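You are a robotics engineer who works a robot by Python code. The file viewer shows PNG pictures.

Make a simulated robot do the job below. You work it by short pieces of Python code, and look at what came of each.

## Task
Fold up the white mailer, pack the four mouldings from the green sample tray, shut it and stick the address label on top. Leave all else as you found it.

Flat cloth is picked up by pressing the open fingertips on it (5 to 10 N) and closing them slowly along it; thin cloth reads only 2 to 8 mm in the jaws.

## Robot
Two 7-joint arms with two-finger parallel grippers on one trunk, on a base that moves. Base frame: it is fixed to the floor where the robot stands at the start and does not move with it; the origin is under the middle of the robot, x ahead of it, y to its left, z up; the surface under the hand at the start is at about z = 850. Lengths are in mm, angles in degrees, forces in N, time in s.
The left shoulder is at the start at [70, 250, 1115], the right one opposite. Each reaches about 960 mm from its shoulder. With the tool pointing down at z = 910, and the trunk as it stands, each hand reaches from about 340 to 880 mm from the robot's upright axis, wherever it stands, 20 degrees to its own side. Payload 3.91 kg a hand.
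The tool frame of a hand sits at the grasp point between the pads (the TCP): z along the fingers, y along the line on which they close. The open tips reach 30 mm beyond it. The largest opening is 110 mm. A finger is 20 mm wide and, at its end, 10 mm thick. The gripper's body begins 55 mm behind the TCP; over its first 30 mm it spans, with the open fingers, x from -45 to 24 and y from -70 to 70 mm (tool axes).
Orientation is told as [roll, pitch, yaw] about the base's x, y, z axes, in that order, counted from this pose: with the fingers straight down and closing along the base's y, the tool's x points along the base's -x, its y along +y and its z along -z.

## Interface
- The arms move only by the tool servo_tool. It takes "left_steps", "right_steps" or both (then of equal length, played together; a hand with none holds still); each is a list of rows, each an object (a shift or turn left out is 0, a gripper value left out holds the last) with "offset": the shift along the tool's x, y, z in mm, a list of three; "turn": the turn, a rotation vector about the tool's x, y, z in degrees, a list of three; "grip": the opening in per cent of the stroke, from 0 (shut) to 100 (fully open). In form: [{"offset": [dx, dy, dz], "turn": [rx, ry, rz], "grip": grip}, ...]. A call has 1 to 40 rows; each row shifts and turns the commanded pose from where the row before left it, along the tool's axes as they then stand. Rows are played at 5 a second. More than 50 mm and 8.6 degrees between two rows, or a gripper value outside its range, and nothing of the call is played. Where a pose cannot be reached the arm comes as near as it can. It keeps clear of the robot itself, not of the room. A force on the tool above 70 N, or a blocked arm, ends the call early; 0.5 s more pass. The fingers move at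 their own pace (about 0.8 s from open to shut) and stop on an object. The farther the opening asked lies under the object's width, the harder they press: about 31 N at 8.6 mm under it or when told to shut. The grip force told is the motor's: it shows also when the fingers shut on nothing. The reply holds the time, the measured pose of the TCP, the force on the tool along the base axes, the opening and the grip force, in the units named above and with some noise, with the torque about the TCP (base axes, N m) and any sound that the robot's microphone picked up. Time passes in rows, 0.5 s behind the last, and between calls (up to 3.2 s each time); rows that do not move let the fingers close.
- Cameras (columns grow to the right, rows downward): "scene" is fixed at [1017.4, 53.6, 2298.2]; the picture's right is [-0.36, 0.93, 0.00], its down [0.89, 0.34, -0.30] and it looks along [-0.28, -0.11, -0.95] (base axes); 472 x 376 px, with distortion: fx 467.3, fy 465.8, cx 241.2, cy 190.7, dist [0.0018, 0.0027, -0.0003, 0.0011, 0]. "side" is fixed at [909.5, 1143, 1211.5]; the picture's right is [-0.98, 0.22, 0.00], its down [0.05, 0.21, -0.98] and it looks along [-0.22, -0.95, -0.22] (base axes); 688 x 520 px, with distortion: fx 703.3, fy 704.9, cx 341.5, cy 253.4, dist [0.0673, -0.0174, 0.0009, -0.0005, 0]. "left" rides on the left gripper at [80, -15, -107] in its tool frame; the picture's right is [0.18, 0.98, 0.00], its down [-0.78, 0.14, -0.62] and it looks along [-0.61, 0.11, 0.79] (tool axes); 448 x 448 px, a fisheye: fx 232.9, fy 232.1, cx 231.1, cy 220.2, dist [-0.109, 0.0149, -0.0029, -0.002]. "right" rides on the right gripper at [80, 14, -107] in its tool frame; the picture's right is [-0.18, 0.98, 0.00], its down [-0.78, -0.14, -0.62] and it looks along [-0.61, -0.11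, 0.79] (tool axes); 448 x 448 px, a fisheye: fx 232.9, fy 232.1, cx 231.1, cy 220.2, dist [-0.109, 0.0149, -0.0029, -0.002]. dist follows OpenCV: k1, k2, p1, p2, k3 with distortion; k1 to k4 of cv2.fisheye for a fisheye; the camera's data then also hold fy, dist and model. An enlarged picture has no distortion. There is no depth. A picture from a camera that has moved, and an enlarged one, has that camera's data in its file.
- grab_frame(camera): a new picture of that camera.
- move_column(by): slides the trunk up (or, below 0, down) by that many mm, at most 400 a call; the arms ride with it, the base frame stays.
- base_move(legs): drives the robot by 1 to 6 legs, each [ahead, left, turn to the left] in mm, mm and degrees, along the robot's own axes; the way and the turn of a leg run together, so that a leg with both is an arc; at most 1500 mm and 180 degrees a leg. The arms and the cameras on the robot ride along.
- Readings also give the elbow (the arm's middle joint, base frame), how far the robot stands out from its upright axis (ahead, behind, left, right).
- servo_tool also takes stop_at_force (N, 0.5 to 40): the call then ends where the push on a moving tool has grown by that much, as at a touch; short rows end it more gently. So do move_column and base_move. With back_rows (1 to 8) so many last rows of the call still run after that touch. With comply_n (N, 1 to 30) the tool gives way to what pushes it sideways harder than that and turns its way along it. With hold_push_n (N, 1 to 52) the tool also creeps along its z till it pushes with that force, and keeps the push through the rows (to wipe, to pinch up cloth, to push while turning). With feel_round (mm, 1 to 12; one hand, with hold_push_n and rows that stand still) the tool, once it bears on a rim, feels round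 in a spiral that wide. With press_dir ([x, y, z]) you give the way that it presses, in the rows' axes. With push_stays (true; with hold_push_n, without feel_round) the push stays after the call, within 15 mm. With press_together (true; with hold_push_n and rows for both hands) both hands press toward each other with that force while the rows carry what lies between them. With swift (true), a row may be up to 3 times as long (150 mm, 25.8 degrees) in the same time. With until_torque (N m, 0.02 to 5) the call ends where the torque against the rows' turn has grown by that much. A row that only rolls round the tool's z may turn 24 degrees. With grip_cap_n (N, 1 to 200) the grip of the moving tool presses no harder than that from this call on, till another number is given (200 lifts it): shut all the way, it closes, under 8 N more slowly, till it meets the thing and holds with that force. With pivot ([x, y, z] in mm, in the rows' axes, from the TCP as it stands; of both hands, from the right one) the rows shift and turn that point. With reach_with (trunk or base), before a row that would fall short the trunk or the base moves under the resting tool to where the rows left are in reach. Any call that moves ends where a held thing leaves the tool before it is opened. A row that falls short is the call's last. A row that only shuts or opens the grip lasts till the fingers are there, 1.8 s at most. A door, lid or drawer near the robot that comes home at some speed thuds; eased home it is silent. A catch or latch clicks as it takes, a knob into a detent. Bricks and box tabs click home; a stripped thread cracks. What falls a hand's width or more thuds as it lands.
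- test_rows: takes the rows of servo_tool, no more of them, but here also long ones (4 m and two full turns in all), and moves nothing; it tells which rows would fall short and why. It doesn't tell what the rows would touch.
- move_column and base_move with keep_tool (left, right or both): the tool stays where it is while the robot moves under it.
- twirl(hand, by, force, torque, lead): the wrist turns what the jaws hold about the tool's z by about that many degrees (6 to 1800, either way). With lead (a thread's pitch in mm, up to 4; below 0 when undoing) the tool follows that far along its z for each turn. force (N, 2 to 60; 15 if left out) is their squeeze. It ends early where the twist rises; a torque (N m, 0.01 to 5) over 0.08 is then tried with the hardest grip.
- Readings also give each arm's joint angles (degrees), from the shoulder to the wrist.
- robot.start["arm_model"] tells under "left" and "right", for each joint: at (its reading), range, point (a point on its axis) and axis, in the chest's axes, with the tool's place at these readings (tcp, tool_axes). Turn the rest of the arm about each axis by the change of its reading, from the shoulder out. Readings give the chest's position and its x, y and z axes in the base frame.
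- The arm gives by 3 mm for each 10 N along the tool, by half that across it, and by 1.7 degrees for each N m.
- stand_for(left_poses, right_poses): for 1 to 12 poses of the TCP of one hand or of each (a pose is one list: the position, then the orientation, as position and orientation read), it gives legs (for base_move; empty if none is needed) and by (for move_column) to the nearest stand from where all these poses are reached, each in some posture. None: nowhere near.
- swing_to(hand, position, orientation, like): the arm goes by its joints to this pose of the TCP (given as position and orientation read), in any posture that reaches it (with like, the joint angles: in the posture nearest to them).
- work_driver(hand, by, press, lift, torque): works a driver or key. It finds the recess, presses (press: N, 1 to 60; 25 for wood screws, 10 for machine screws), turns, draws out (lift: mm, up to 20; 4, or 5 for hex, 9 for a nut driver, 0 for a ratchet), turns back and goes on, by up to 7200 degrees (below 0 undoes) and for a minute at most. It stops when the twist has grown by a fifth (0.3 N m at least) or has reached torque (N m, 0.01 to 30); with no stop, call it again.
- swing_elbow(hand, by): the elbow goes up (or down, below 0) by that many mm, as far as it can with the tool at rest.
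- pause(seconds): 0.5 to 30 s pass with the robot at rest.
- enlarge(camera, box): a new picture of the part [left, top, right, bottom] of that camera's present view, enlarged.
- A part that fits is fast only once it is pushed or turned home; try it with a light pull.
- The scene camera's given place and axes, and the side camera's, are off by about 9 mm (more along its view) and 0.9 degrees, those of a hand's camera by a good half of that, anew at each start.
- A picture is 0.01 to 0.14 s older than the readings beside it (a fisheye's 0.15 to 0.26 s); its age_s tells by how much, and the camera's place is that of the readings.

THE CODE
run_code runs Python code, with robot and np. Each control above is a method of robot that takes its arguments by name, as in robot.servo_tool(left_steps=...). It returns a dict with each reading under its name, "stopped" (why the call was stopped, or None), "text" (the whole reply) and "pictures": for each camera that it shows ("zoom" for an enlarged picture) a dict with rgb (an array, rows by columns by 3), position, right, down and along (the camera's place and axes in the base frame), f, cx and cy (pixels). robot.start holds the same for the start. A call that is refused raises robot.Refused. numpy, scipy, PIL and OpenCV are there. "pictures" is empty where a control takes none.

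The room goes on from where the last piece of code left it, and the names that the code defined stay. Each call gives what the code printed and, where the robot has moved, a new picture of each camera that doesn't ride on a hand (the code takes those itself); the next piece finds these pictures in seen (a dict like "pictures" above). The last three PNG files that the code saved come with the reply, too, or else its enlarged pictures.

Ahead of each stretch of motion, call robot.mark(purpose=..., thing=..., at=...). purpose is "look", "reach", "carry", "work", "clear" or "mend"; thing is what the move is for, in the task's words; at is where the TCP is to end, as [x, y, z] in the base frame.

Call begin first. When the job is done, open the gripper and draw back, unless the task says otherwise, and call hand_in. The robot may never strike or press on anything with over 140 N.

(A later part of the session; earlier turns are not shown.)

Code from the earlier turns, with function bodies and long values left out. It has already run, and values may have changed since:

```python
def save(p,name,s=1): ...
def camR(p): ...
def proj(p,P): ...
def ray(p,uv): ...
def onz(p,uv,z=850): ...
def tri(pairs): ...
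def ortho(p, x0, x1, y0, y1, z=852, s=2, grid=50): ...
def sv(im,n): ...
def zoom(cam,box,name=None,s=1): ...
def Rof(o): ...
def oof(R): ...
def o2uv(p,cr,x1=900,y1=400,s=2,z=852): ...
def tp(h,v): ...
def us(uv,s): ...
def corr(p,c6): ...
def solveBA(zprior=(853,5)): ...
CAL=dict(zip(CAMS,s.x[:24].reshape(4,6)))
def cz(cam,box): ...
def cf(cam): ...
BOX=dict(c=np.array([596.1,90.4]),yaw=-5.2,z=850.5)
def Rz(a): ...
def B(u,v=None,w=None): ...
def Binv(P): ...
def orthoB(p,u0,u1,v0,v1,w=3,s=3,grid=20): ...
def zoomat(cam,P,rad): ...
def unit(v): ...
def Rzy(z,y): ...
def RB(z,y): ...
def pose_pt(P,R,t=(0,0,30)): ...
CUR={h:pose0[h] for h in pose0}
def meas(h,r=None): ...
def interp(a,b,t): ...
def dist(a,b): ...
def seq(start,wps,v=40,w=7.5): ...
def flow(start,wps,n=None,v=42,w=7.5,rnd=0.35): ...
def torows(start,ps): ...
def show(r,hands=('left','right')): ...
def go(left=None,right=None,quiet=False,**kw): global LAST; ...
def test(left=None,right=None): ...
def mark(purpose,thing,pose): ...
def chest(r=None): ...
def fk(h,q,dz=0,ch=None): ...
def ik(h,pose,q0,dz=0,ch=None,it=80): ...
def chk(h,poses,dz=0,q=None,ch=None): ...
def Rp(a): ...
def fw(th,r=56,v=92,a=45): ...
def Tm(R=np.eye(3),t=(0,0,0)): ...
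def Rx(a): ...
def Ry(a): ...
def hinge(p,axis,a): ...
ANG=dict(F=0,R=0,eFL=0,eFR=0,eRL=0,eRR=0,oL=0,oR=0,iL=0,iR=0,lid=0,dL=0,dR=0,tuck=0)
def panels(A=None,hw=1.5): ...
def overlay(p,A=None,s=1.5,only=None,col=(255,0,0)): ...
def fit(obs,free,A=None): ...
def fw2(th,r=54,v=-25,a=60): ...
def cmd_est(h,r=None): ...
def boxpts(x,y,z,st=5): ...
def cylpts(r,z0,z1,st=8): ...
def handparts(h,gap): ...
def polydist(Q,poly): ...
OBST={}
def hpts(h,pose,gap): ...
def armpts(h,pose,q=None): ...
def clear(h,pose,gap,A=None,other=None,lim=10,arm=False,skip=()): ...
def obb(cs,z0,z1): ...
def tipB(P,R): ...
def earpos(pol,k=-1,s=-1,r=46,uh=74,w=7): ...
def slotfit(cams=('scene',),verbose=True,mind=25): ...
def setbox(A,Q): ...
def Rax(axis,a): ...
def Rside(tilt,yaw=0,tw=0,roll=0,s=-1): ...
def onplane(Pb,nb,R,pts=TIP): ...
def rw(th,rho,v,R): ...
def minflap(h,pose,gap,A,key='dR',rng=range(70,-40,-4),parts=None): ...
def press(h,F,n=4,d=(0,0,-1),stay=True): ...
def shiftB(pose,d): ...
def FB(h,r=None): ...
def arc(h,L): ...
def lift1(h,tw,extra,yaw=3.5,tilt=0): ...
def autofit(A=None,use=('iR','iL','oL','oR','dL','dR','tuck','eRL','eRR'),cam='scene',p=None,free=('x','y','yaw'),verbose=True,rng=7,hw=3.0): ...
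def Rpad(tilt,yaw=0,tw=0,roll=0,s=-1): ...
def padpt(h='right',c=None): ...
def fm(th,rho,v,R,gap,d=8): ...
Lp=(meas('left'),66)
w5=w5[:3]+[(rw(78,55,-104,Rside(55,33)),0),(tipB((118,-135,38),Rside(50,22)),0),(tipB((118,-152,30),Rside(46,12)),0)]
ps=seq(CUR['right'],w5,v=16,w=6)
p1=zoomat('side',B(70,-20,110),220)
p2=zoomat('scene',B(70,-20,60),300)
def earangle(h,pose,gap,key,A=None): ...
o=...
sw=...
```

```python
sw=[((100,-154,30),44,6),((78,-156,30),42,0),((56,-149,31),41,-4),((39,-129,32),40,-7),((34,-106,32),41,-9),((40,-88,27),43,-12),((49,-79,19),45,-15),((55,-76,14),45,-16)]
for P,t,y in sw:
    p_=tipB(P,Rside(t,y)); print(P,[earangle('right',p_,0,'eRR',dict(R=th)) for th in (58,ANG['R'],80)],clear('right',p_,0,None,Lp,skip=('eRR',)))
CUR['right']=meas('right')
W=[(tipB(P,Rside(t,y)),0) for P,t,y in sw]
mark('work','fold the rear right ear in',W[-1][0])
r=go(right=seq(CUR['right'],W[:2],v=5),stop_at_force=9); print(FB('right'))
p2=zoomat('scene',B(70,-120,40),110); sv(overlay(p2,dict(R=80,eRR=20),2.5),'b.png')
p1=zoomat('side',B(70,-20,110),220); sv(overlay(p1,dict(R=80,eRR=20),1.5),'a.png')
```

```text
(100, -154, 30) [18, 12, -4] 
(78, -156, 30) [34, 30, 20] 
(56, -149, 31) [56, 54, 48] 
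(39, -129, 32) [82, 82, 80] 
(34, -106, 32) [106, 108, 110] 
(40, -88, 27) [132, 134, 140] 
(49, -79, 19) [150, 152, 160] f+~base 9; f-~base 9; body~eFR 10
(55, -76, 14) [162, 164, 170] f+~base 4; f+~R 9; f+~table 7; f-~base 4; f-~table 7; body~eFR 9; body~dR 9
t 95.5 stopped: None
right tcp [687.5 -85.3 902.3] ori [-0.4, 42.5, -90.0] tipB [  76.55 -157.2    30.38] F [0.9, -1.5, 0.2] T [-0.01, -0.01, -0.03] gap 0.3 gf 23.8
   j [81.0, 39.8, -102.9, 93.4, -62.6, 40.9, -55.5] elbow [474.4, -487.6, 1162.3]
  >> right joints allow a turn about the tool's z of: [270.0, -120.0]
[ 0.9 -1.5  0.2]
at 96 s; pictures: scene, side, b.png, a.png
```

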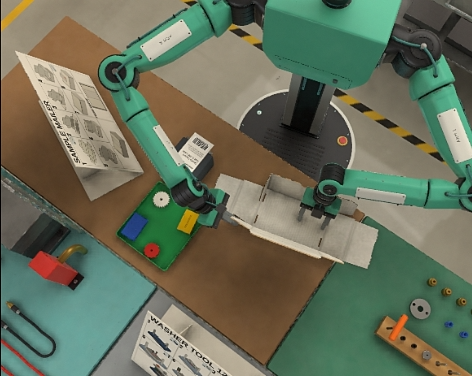

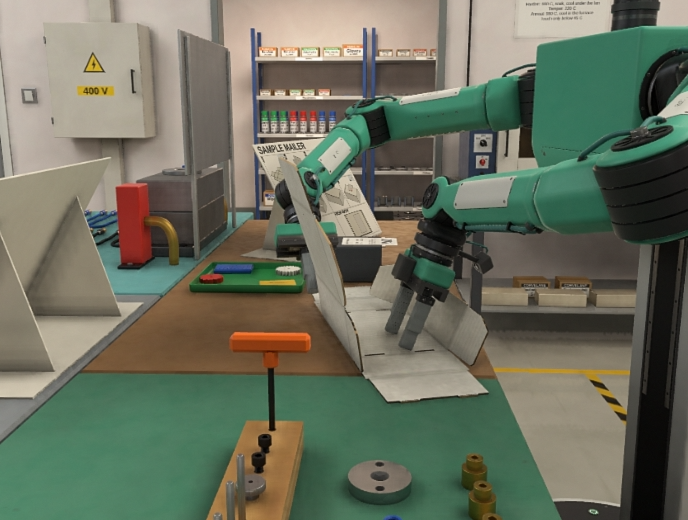

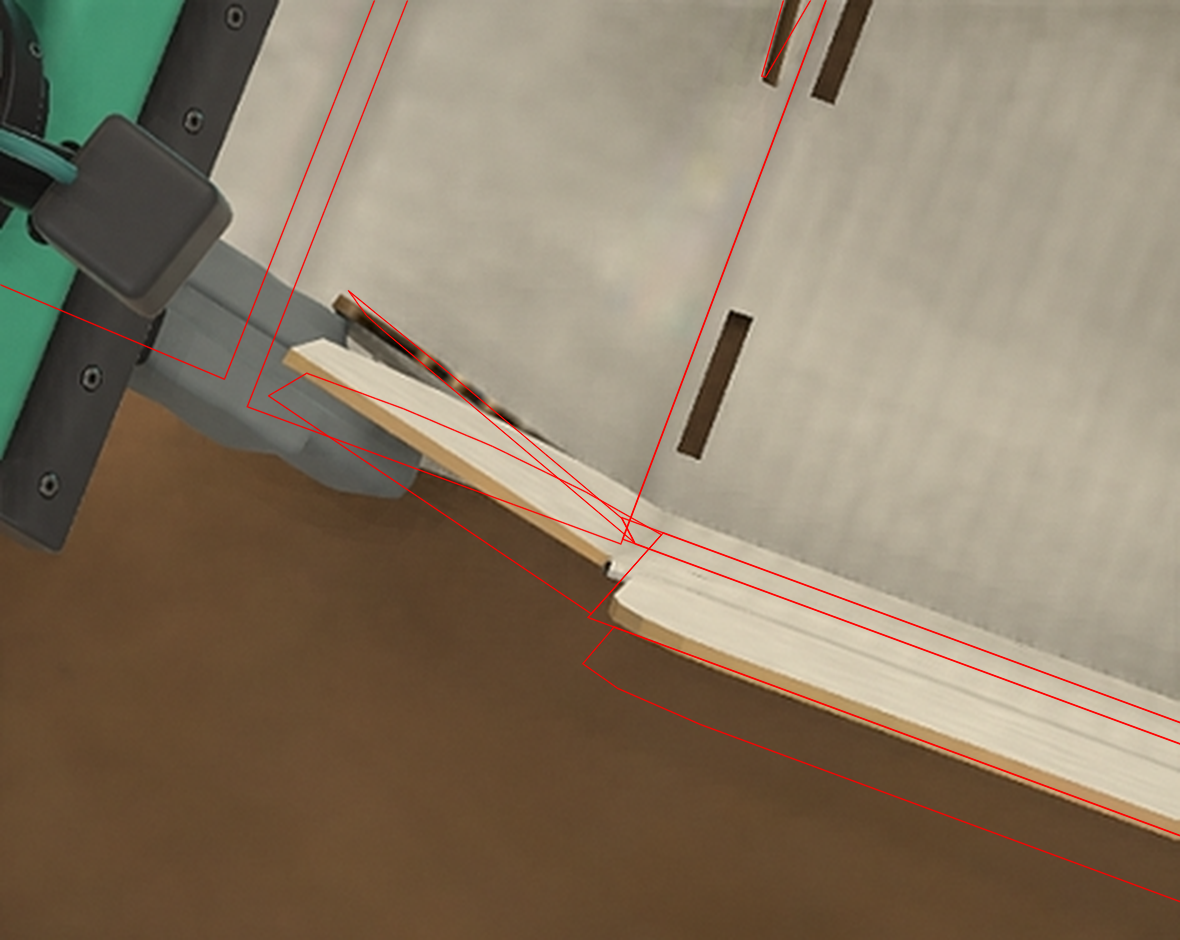

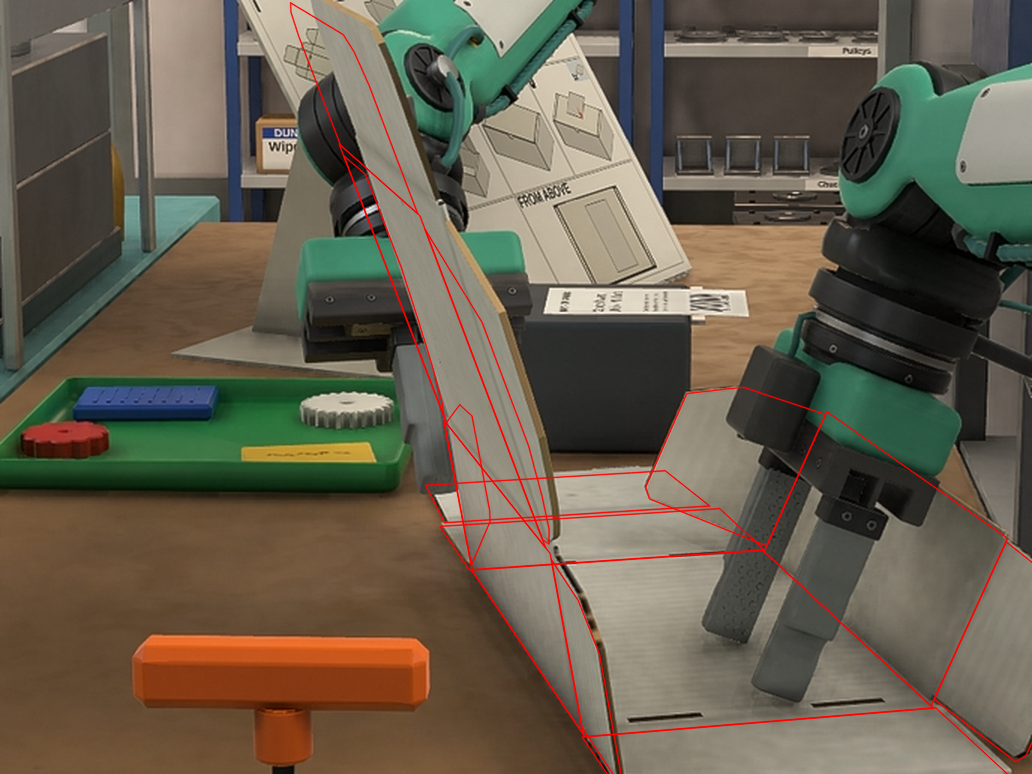

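```python
ps=seq(CUR['right'],W[2:],v=14)
r=go(right=ps+[ps[-1]]*2); print(FB('right'))
p2=zoomat('scene',B(40,-100,40),110); sv(overlay(p2,dict(R=60,eRR=164),2.5),'b.png')
p1=zoomat('side',B(40,-80,60),130); sv(overlay(p1,dict(R=60,eRR=164),1.5),'a.png')
```

```text
t 98.2 stopped: None
right tcp [658.8  -5.4 884.1] ori [0.3, 45.2, -105.7] tipB [ 53.93 -77.13  13.16] F [-0.3, 0.0, 1.7] T [0.02, -0.01, 0.01] gap 0.3 gf 23.8
   j [88.6, 30.9, -118.3, 102.3, -97.5, 16.8, -1.0] elbow [510.3, -437.8, 1195.4]
  >> right joints allow a turn about the tool's z of: [180.0, -250.0]
[ 0.11 -0.22  0.61]
at 98 s; pictures: scene, side, b.png, a.png
```

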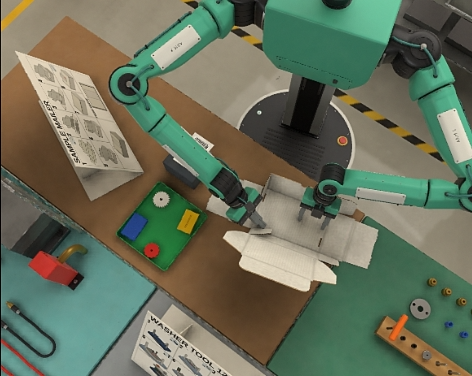

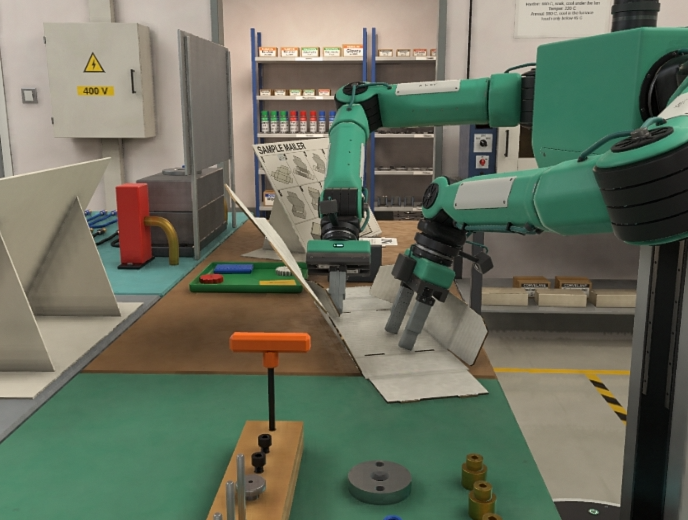

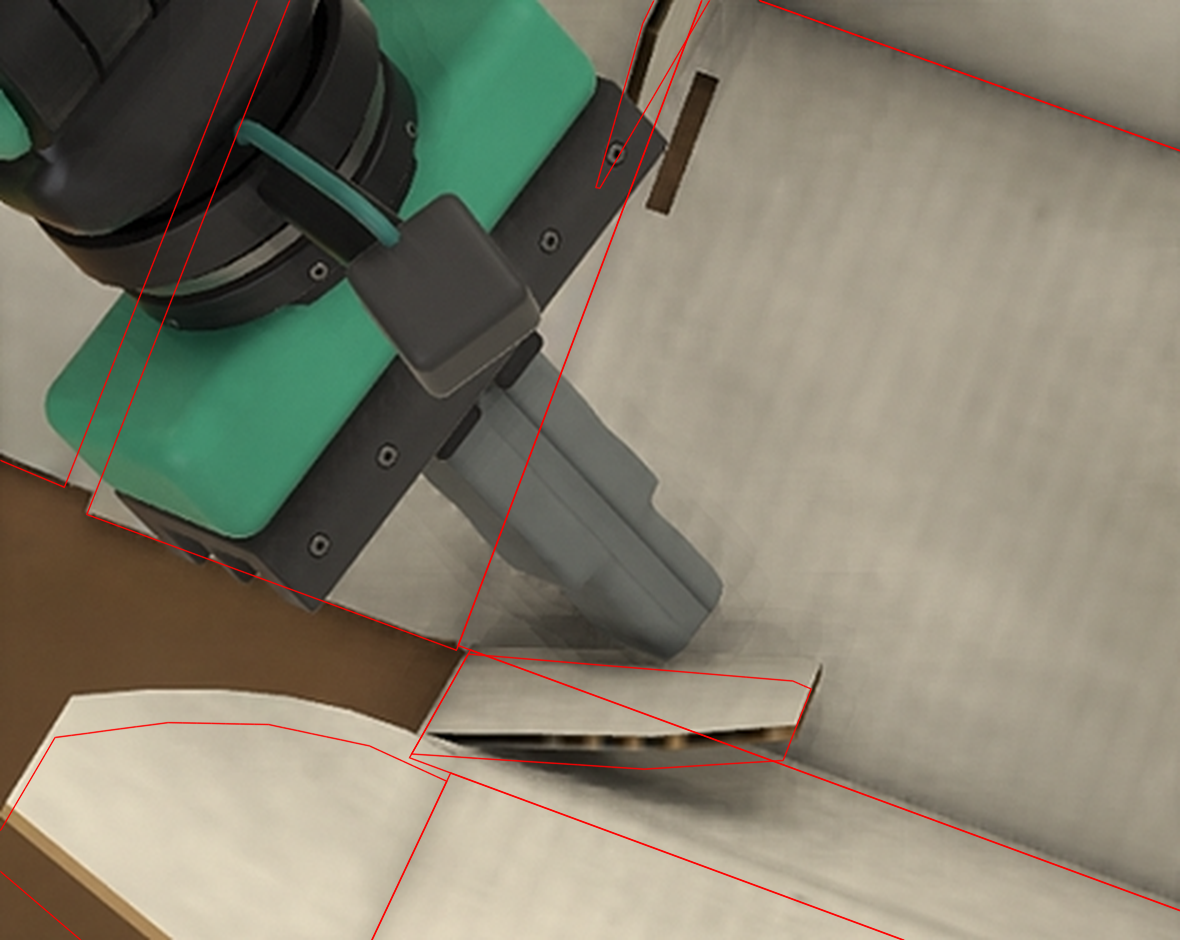

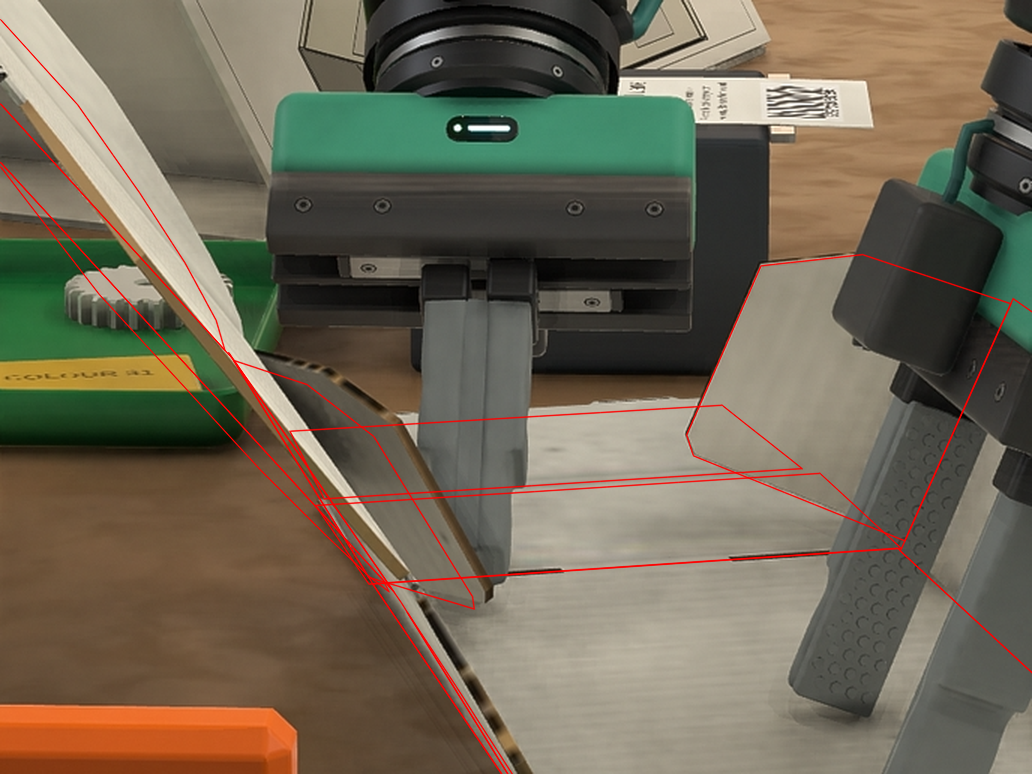

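```python
ANG.update(R=63,eRR=80)
w=[(tipB((44,-83,24),Rside(42,-12)),0),(tipB((35,-108,38),Rside(37,-8)),0),(tipB((32,-140,58),Rside(28,-4)),0),(tipB((18,-142,98),Rside(14,0)),30),(tipB((0,-119,104),Rside(0,0)),100)]
for (p_,g),e in zip(w,(145,108,80,80,80)): print(clear('right',p_,g*1.1,dict(eRR=e),Lp))
ps=flow(CUR['right'],w,v=24,w=7)
mark('reach','right ears',ps[-1][0])
r=go(right=ps+[ps[-1]])
p2=zoomat('scene',B(0,-100,40),140); sv(overlay(p2,None,2.5),'b.png')
p1=zoomat('side',B(0,-110,60),130); sv(overlay(p1,None,1.5),'a.png')
pr=cf('right'); sv(overlay(pr,None,2,only=('eRR','eFR','F','R','base')),'c.png')
```

```text
f+~eRR 2; f-~eRR 8
f+~eRR 3; f-~eRR 4
f+~eRR 8; f-~eRR 7


t 100.7 stopped: None
right tcp [608.9 -26.4 985.5] ori [0.0, 0.1, -90.2] tipB [  -1.86 -118.56  105.7 ] F [0.2, 0.1, -0.3] T [-0.02, 0.01, 0.01] gap 110.1 gf 0.1
   j [111.0, 16.2, -121.3, 104.6, -74.7, 61.6, -11.0] elbow [524.4, -346.6, 1346.1]
  >> right joints allow a turn about the tool's z of: [200.0, -160.0]
at 101 s; pictures: scene, side, b.png, a.png, c.png
```

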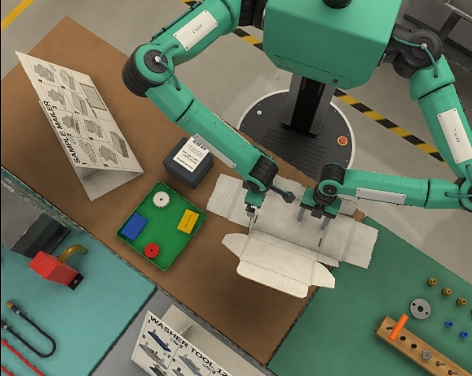

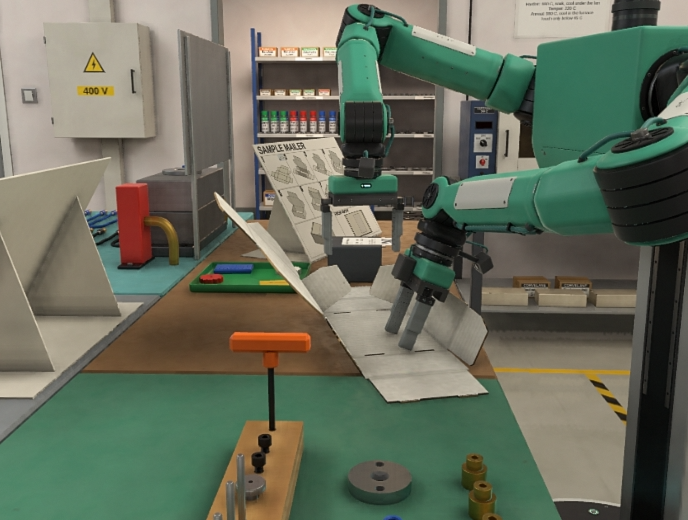

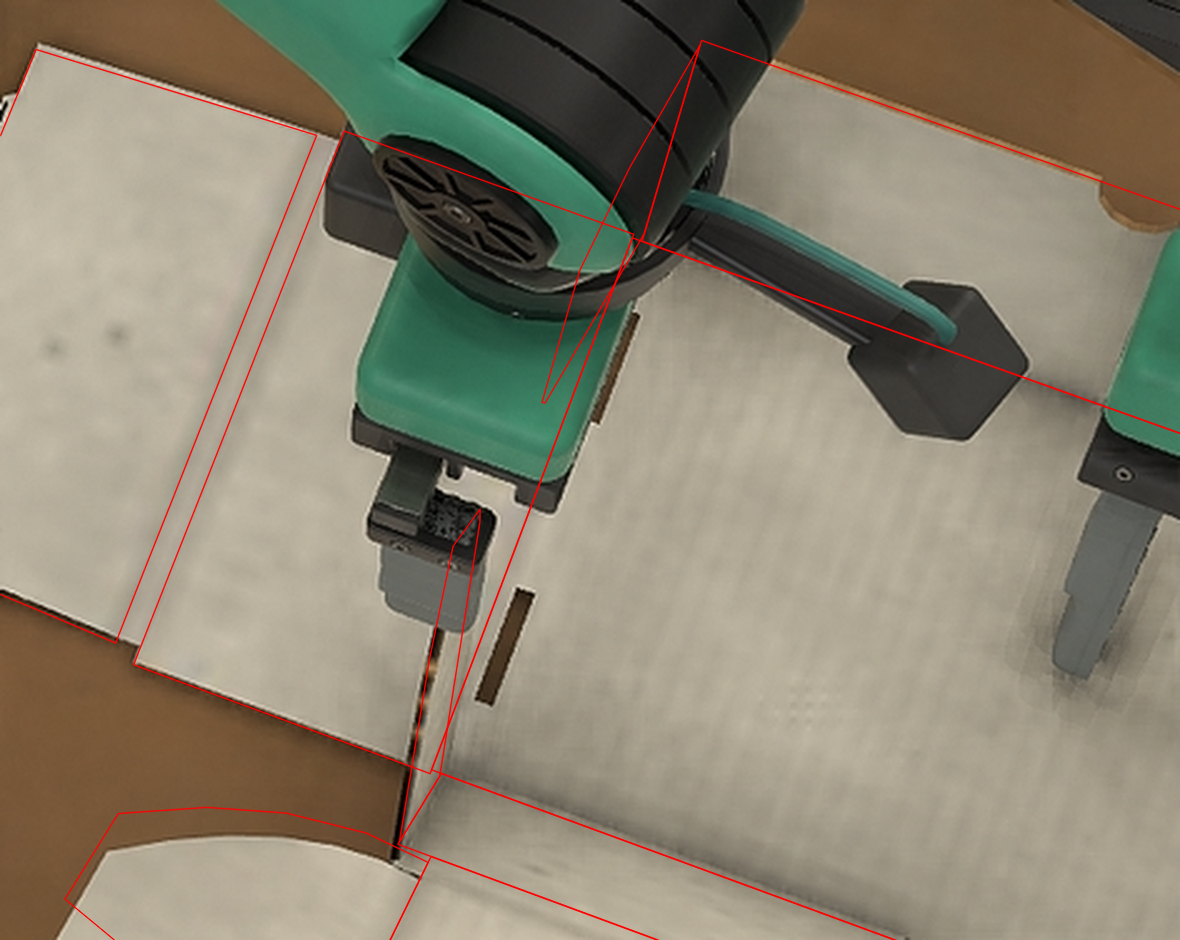

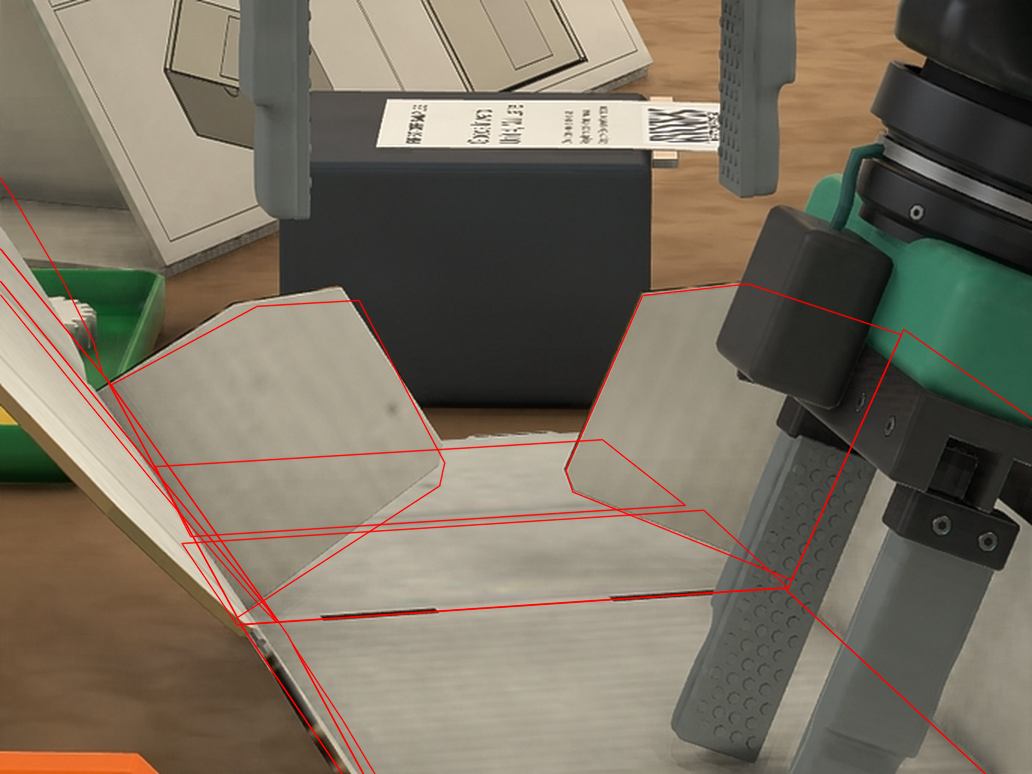

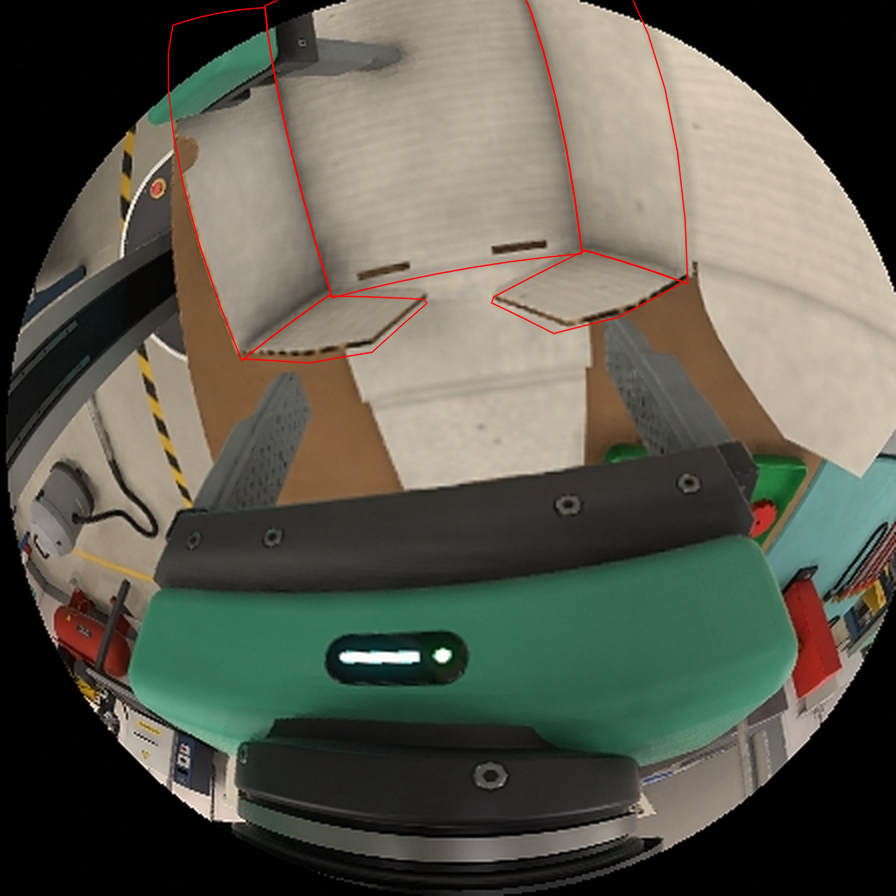

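```python
ANG.update(R=59,F=65.5,eRR=83)
CUR['right']=meas('right'); R_=Rside(0)
w=[((4,-114,92),110),((5,-114,85),110),((5,-114,81),110),((5,-114,81),110),((1,-113.5,80),99),((-2,-113,78.7),89),((-1.5,-112,77),79),((-1,-111,75),69),((0,-110,72.5),59),((0,-109,69.5),52),((0,-108,67),47),((0,-108,67),47),((0,-108,67),47)]
ps=[(tipB(P,R_),g/1.1) for P,g in w]
mark('work','press the walls upright by the right ears',ps[-1][0])
r=go(right=ps); print(FB('right'),FB('left'))
p1=zoomat('side',B(0,-60,60),150); sv(overlay(p1,dict(F=90,R=90,eRR=90,eFR=90),1.5),'a.png')
pr=cf('right'); sv(overlay(pr,dict(F=90,R=90,eRR=90,eFR=90),2,only=('eRR','eFR','F','R','base')),'c.png')
```

```text
t 103.6 stopped: None
right tcp [611.1 -16.1 953.1] ori [0.6, 0.4, -89.9] tipB [   0.65 -108.1    73.3 ] F [-1.2, -2.3, 21.1] T [-0.04, -0.1, -0.04] gap 45.3 gf 0.0
   j [107.6, 14.1, -122.5, 102.6, -77.9, 59.3, -9.8] elbow [536.9, -331.8, 1326.5]
  >> right joints allow a turn about the tool's z of: [200.0, -160.0]
[-2.11 -2.35 19.82] [-0.87  4.54 40.29]
at 104 s; pictures: scene, side, a.png, c.png
```

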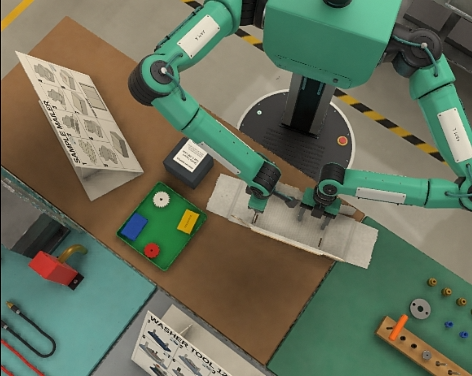

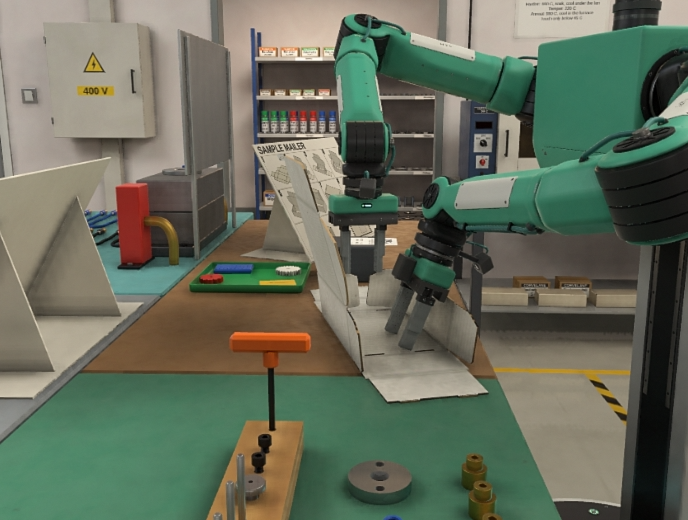

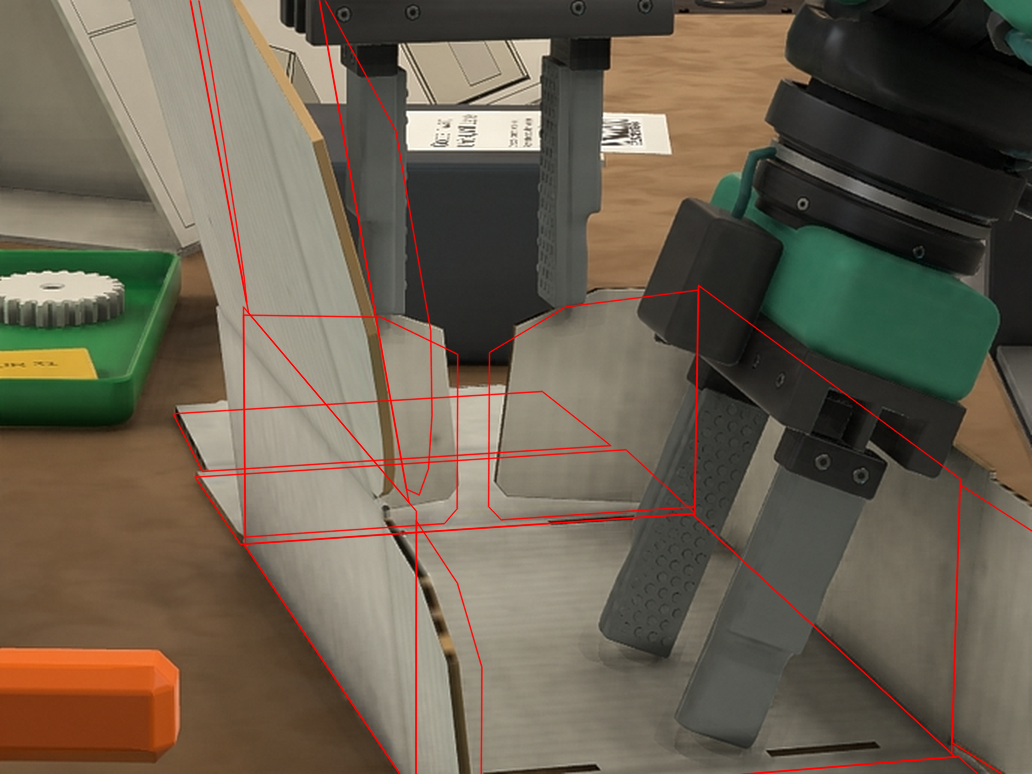

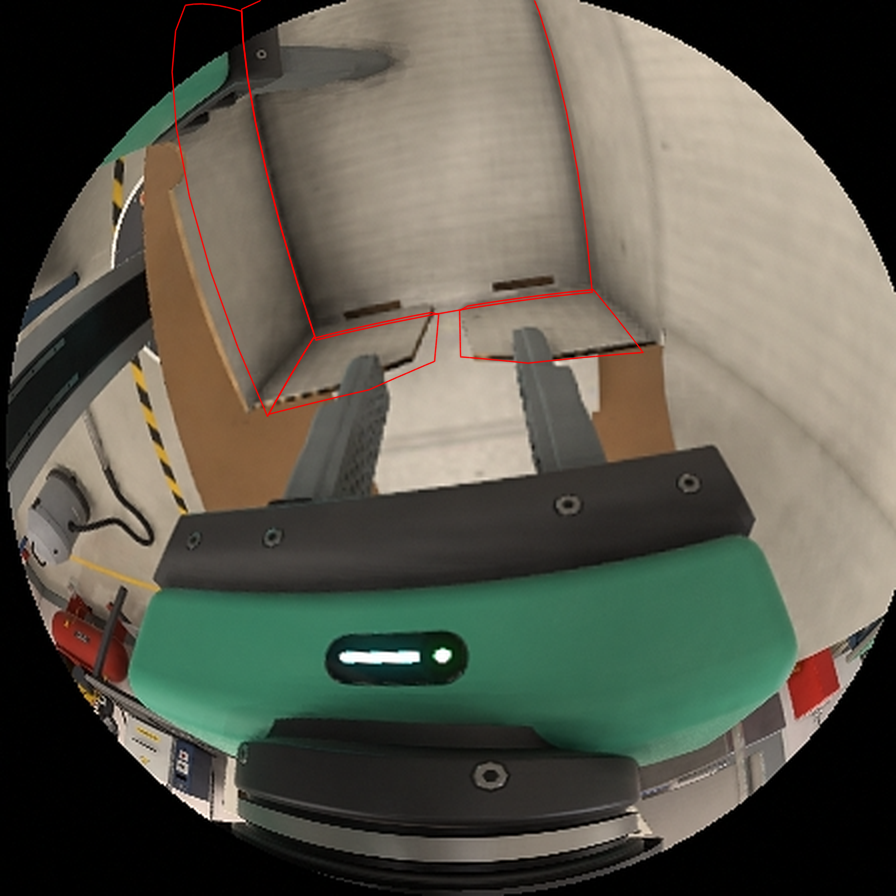

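```python
w=[((0,-108,67),41),((0,-108,66),35),((0,-108,64.5),30),((0,-108,64),30),((0,-108,64),30)]
r=go(right=[(tipB(P,R_),g/1.1) for P,g in w]); print(FB('right'),FB('left'))
p1=zoomat('side',B(0,-60,60),150); sv(overlay(p1,dict(F=90,R=90,eRR=90,eFR=90),1.5),'a.png')
pr=cf('right'); sv(overlay(pr,dict(F=90,R=90,eRR=90,eFR=90),2,only=('eRR','eFR','F','R','base')),'c.png')
p5=cz('scene',[290,190,472,376]); save(p5,'b.png',2.5)
```

```text
t 105.0 stopped: None
right tcp [610.4 -15.5 948.2] ori [0.2, 0.3, -90.0] tipB [  -0.26 -107.56   68.4 ] F [-1.8, -1.2, 16.1] T [-0.05, -0.04, 0.0] gap 28.6 gf 0.1
   j [107.2, 13.8, -122.6, 102.3, -77.9, 59.3, -9.8] elbow [535.4, -329.4, 1323.1]
  >> right joints allow a turn about the tool's z of: [200.0, -160.0]
[-1.8 -1.2 16.1] [-1.5  3.5 39.6]
at 105 s; pictures: scene, side, a.png, c.png, b.png
```

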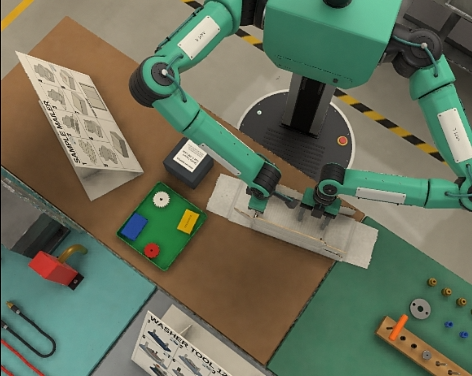

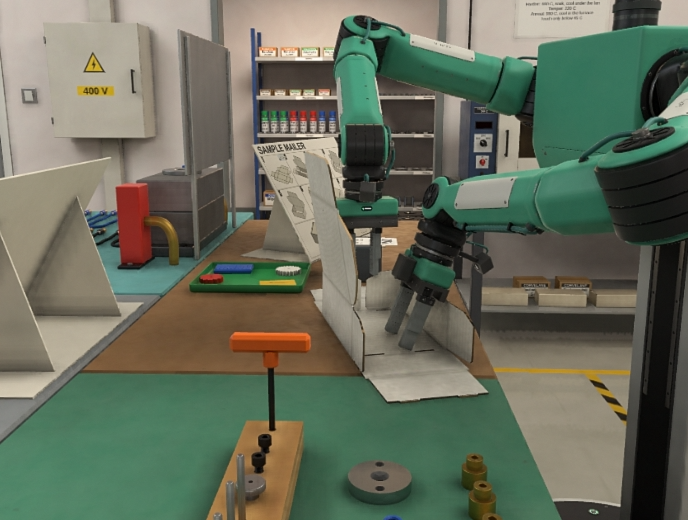

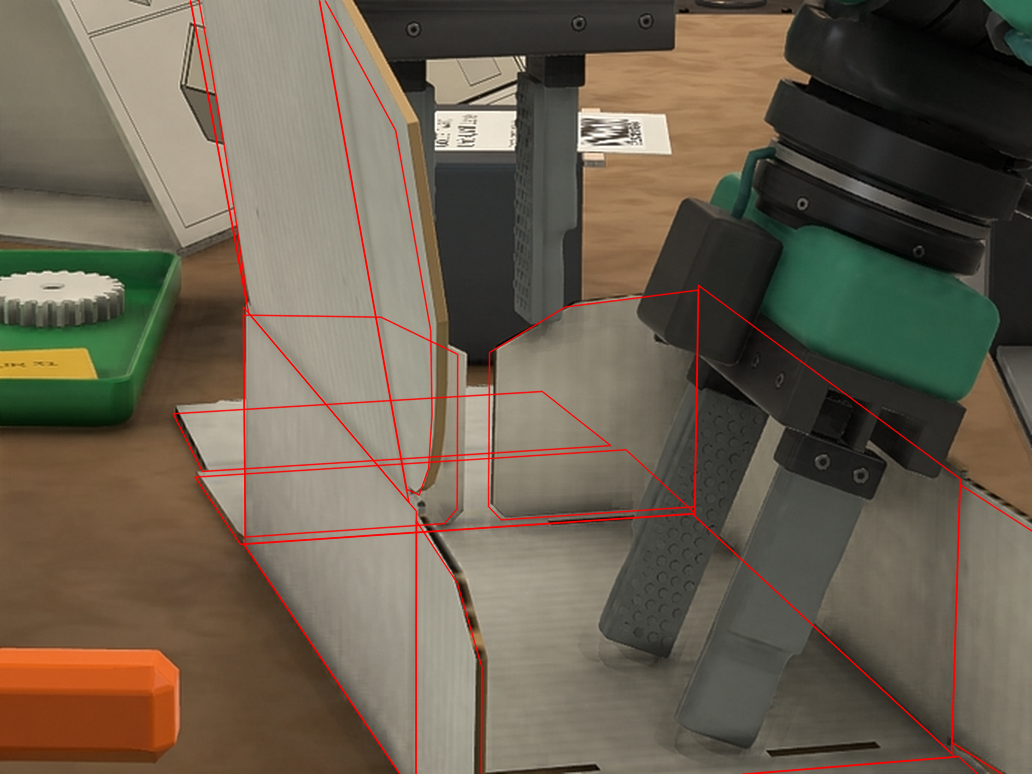

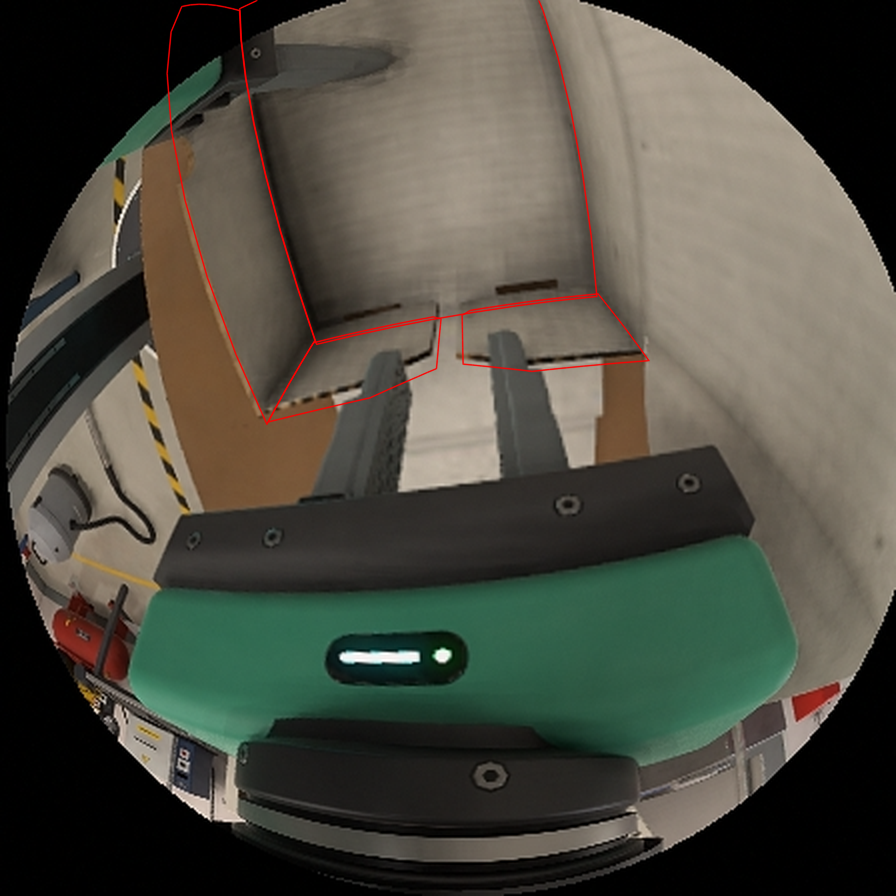

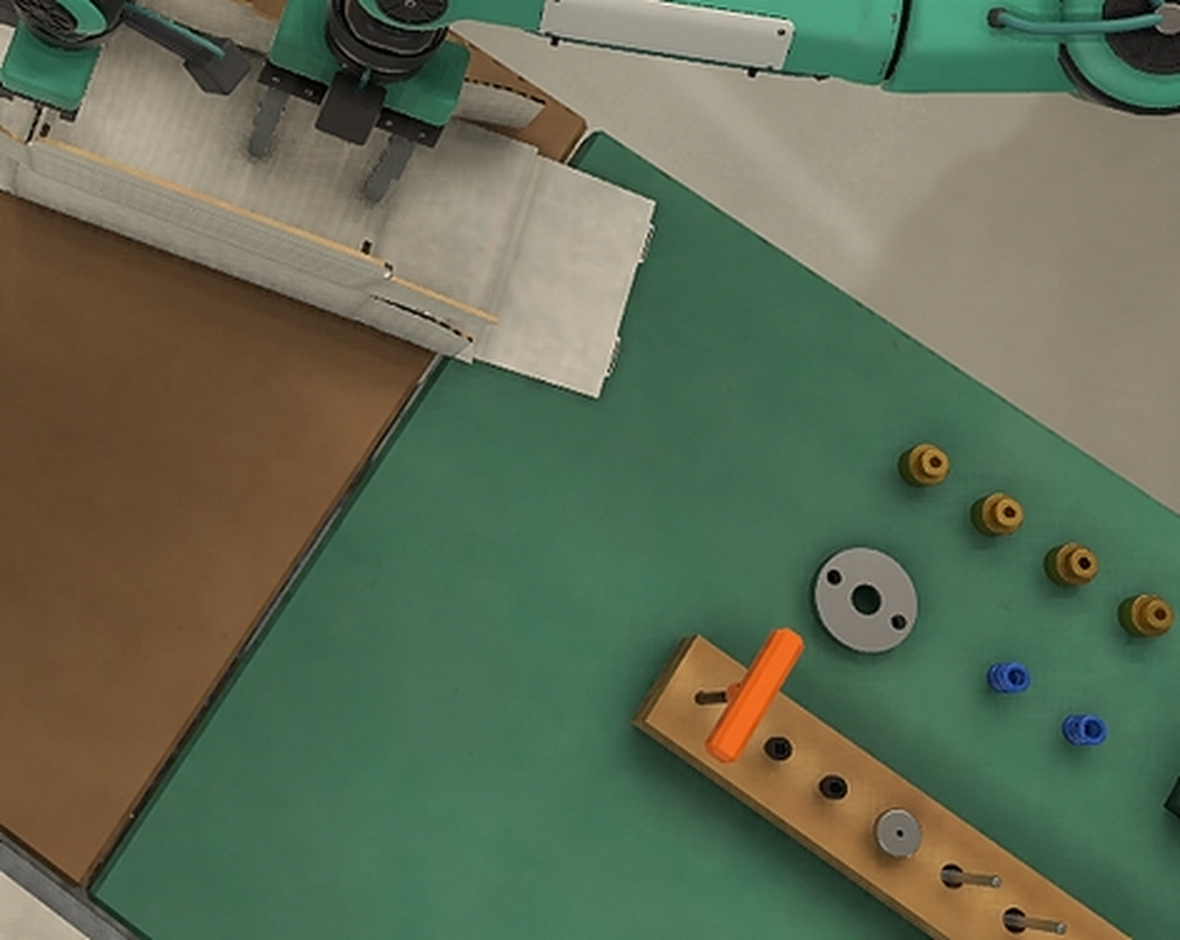

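```python
ANG.update(F=90,R=90,eRR=92,eFR=92,lid=-9,eFL=-9,eRL=0)
CUR['right']=cmd_est('right')
mark('work','hold the mailer by its right ears',meas('right'))
press('right',28,n=4); print(FB('right'),FB('left'))
Rp_=(meas('right'),29)
print('T-handle',tri([(p5,us((755,694),2.5)),(corr(seen['side'],CAL['side']),(270,343))]))
th_=tri([(p5,us((755,694),2.5)),(corr(seen['side'],CAL['side']),(270,343))])[0]
OBST['hexkey']=(np.r_[th_[:2],(th_[2]+12+850)/2],Rz(-15),np.array([40,12,(th_[2]+12-850)/2]))
blk=[onz(p5,us(x,2.5),880) for x in [(700,635),(645,722)]]; print(blk,[Binv(onz(p5,us(x,2.5),865)) for x in [(866,600),(925,465)]])
OBST['block']=(np.r_[(blk[0]+blk[1])[:2]/2+[39,145],865],Rz(-15),np.array([32,150,16]))
pl=cf('left'); sv(overlay(pl,None,2,only=('eRL','eFL','F','R','base','oL','iL')),'c.png')
def Lear(P,t=0,y=0,tw=0): return tipB(P,Rpad(t,y,tw,s=1))
fl=[((-104,152,24),0,0,-6),((-74,157,22),0,0,0),((-50,150,20),0,0,0),((-32,131,18),0,0,0),((-26,108,16),0,0,0),((-32,88,14),0,0,0),((-44,78,13),0,0,0),((-54,75,12),0,0,0)]
for P,t,y,tw in fl:
    p_=Lear(P,t,y,tw); print(P,minflap('left',p_,0,{},'eFL',range(180,-30,-2),parts=('f+','f-')),clear('left',p_,0,None,Rp_,skip=('eFL',),arm=True))
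rl=[((100,158,30),52,0,0),((72,158,28),50,0,-5),((48,149,27),47,0,-12),((31,128,25),42,0,-16),((27,105,23),38,0,-18),((36,87,20),34,0,-18),((47,79,17),32,0,-18),((55,76,15),30,0,-18)]
for P,t,y,tw in rl:
    p_=Lear(P,t,y,tw); print(P,minflap('left',p_,0,{},'eRL',range(180,-30,-2),parts=('f+','f-')),clear('left',p_,0,dict(eFL=90),Rp_,skip=('eRL',),arm=True))
```

```text
t 106.0 stopped: None
right tcp [611.3 -14.8 948.1] ori [0.3, 0.4, -90.1] tipB [   0.69 -106.8    68.3 ] F [-3.5, -3.9, 27.0] T [-0.05, -0.04, -0.09] gap 27.6 gf 0.0
   j [106.9, 13.7, -122.7, 102.1, -78.1, 59.2, -9.7] elbow [538.5, -330.2, 1318.8]
  >> right joints allow a turn about the tool's z of: [190.0, -160.0]
[-2.54 -2.47 23.72] [-1.    4.38 39.33]
T-handle (array([828.4 , 456.61, 973.57]), [np.float64(0.31540280097861517), np.float64(0.3154028009786403)])
[array([794.53, 446.42, 880.  ]), array([852.58, 429.4 , 880.  ])] [array([127.34, 445.18,  15.2 ]), array([ 37.88, 459.37,  15.2 ])]
(-104, 152, 24) -22 ik0/0 m12
(-74, 157, 22) 18 ik0/0 m21
(-50, 150, 20) 54 ik0/0 m25
(-32, 131, 18) 86 ik0/0 m29
(-26, 108, 16) 118 ik0/0 m30
(-32, 88, 14) 144 ik0/0 m30
(-44, 78, 13) 162 ik0/0 m28
(-54, 75, 12) 174 ik0/0 m26; f+~base 9; f+~F 5; f-~base 9; f-~F 5
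(100, 158, 30) -14 ik0/0 m6
(72, 158, 28) 16 ik0/0 m10
(48, 149, 27) 50 ik0/0 m16
(31, 128, 25) 84 ik0/0 m29
(27, 105, 23) 112 ik0/0 m31; f-~eFL 9
(36, 87, 20) 142 ik0/0 m32; f+~base 9
(47, 79, 17) 162 ik0/0 m33; f+~base 6; f+~table 9
(55, 76, 15) 174 ik0/0 m34; f+~base 4; f+~R 5; f+~table 7; f-~base 9; f-~R 5; body~lid 7; body~dL 2
at 106 s; pictures: scene, side, c.png
```

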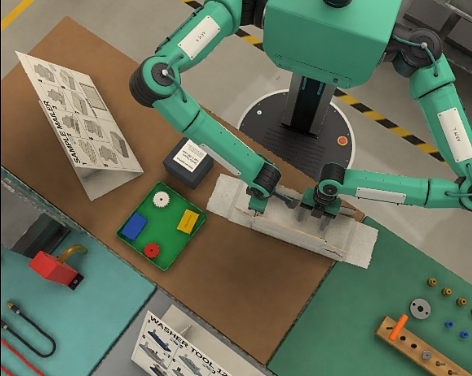

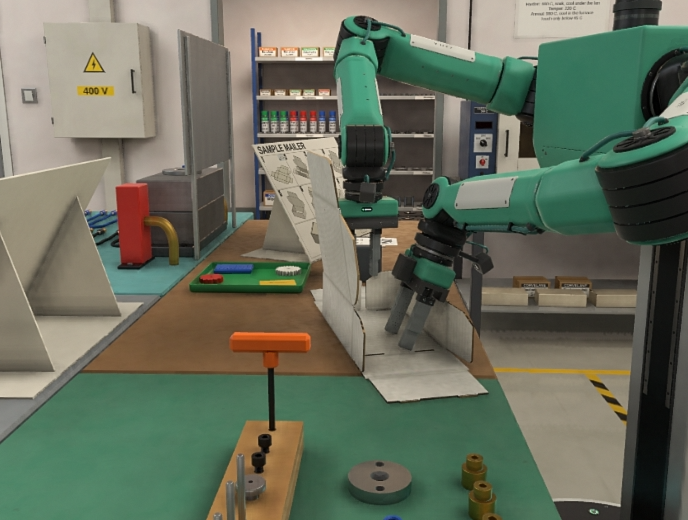

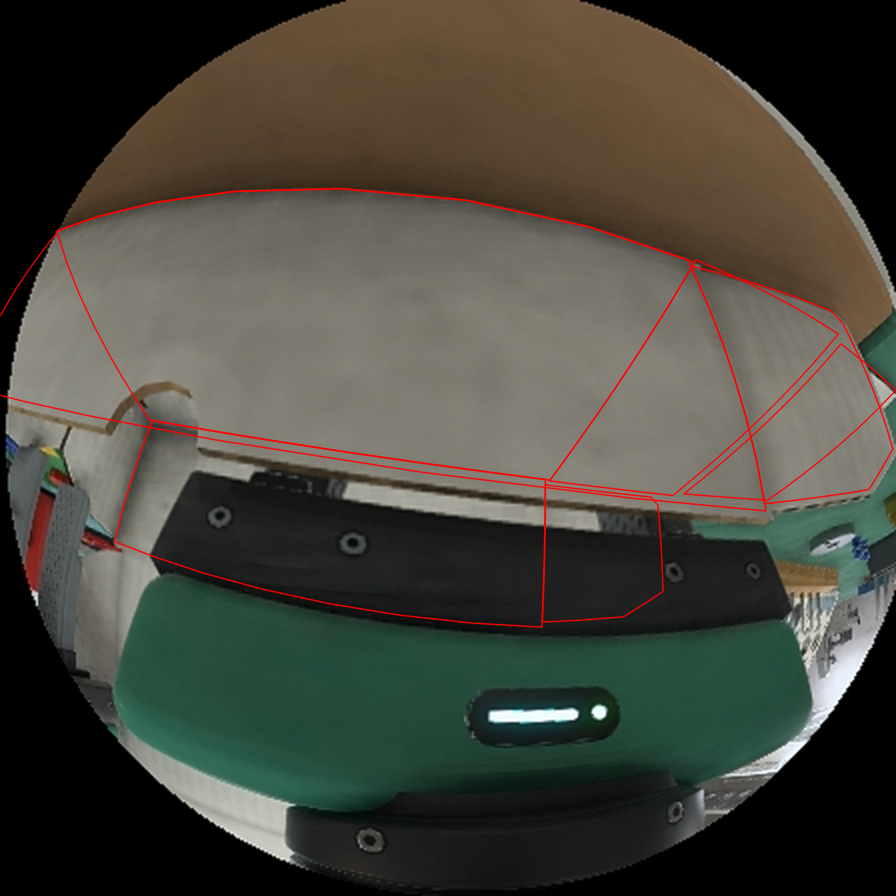

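```python
CUR['left']=cmd_est('left'); c0=CUR['left']; t0=Binv(c0[0]+30*c0[1][:,2]); print(t0)
w=[(tipB(t0+[2,2,40],Rp(19)),40),(Lear((-22,105,92),0,0,-10),0),(Lear((-98,148,92),0,0,-6),0),(Lear((-104,152,26),0,0,-4),0)]
a=flow(c0,w,v=30,rnd=0.3)
for p_,g in a[1:]: 
    s_=clear('left',p_,66,None,Rp_,lim=6)
    if s_: print(np.round(Binv(p_[0]+30*p_[1][:,2])),s_)
b=seq(a[-1][0],[(Lear(*x),0) for x in fl[1:2]],v=9); c=seq(b[-1][0],[(Lear(*x),0) for x in fl[2:]],v=14)
test(left=a+b+c)
```

```text
[-8.1  61.54 -4.84]
every row is in reach
at 106 s; pictures: scene, side
```

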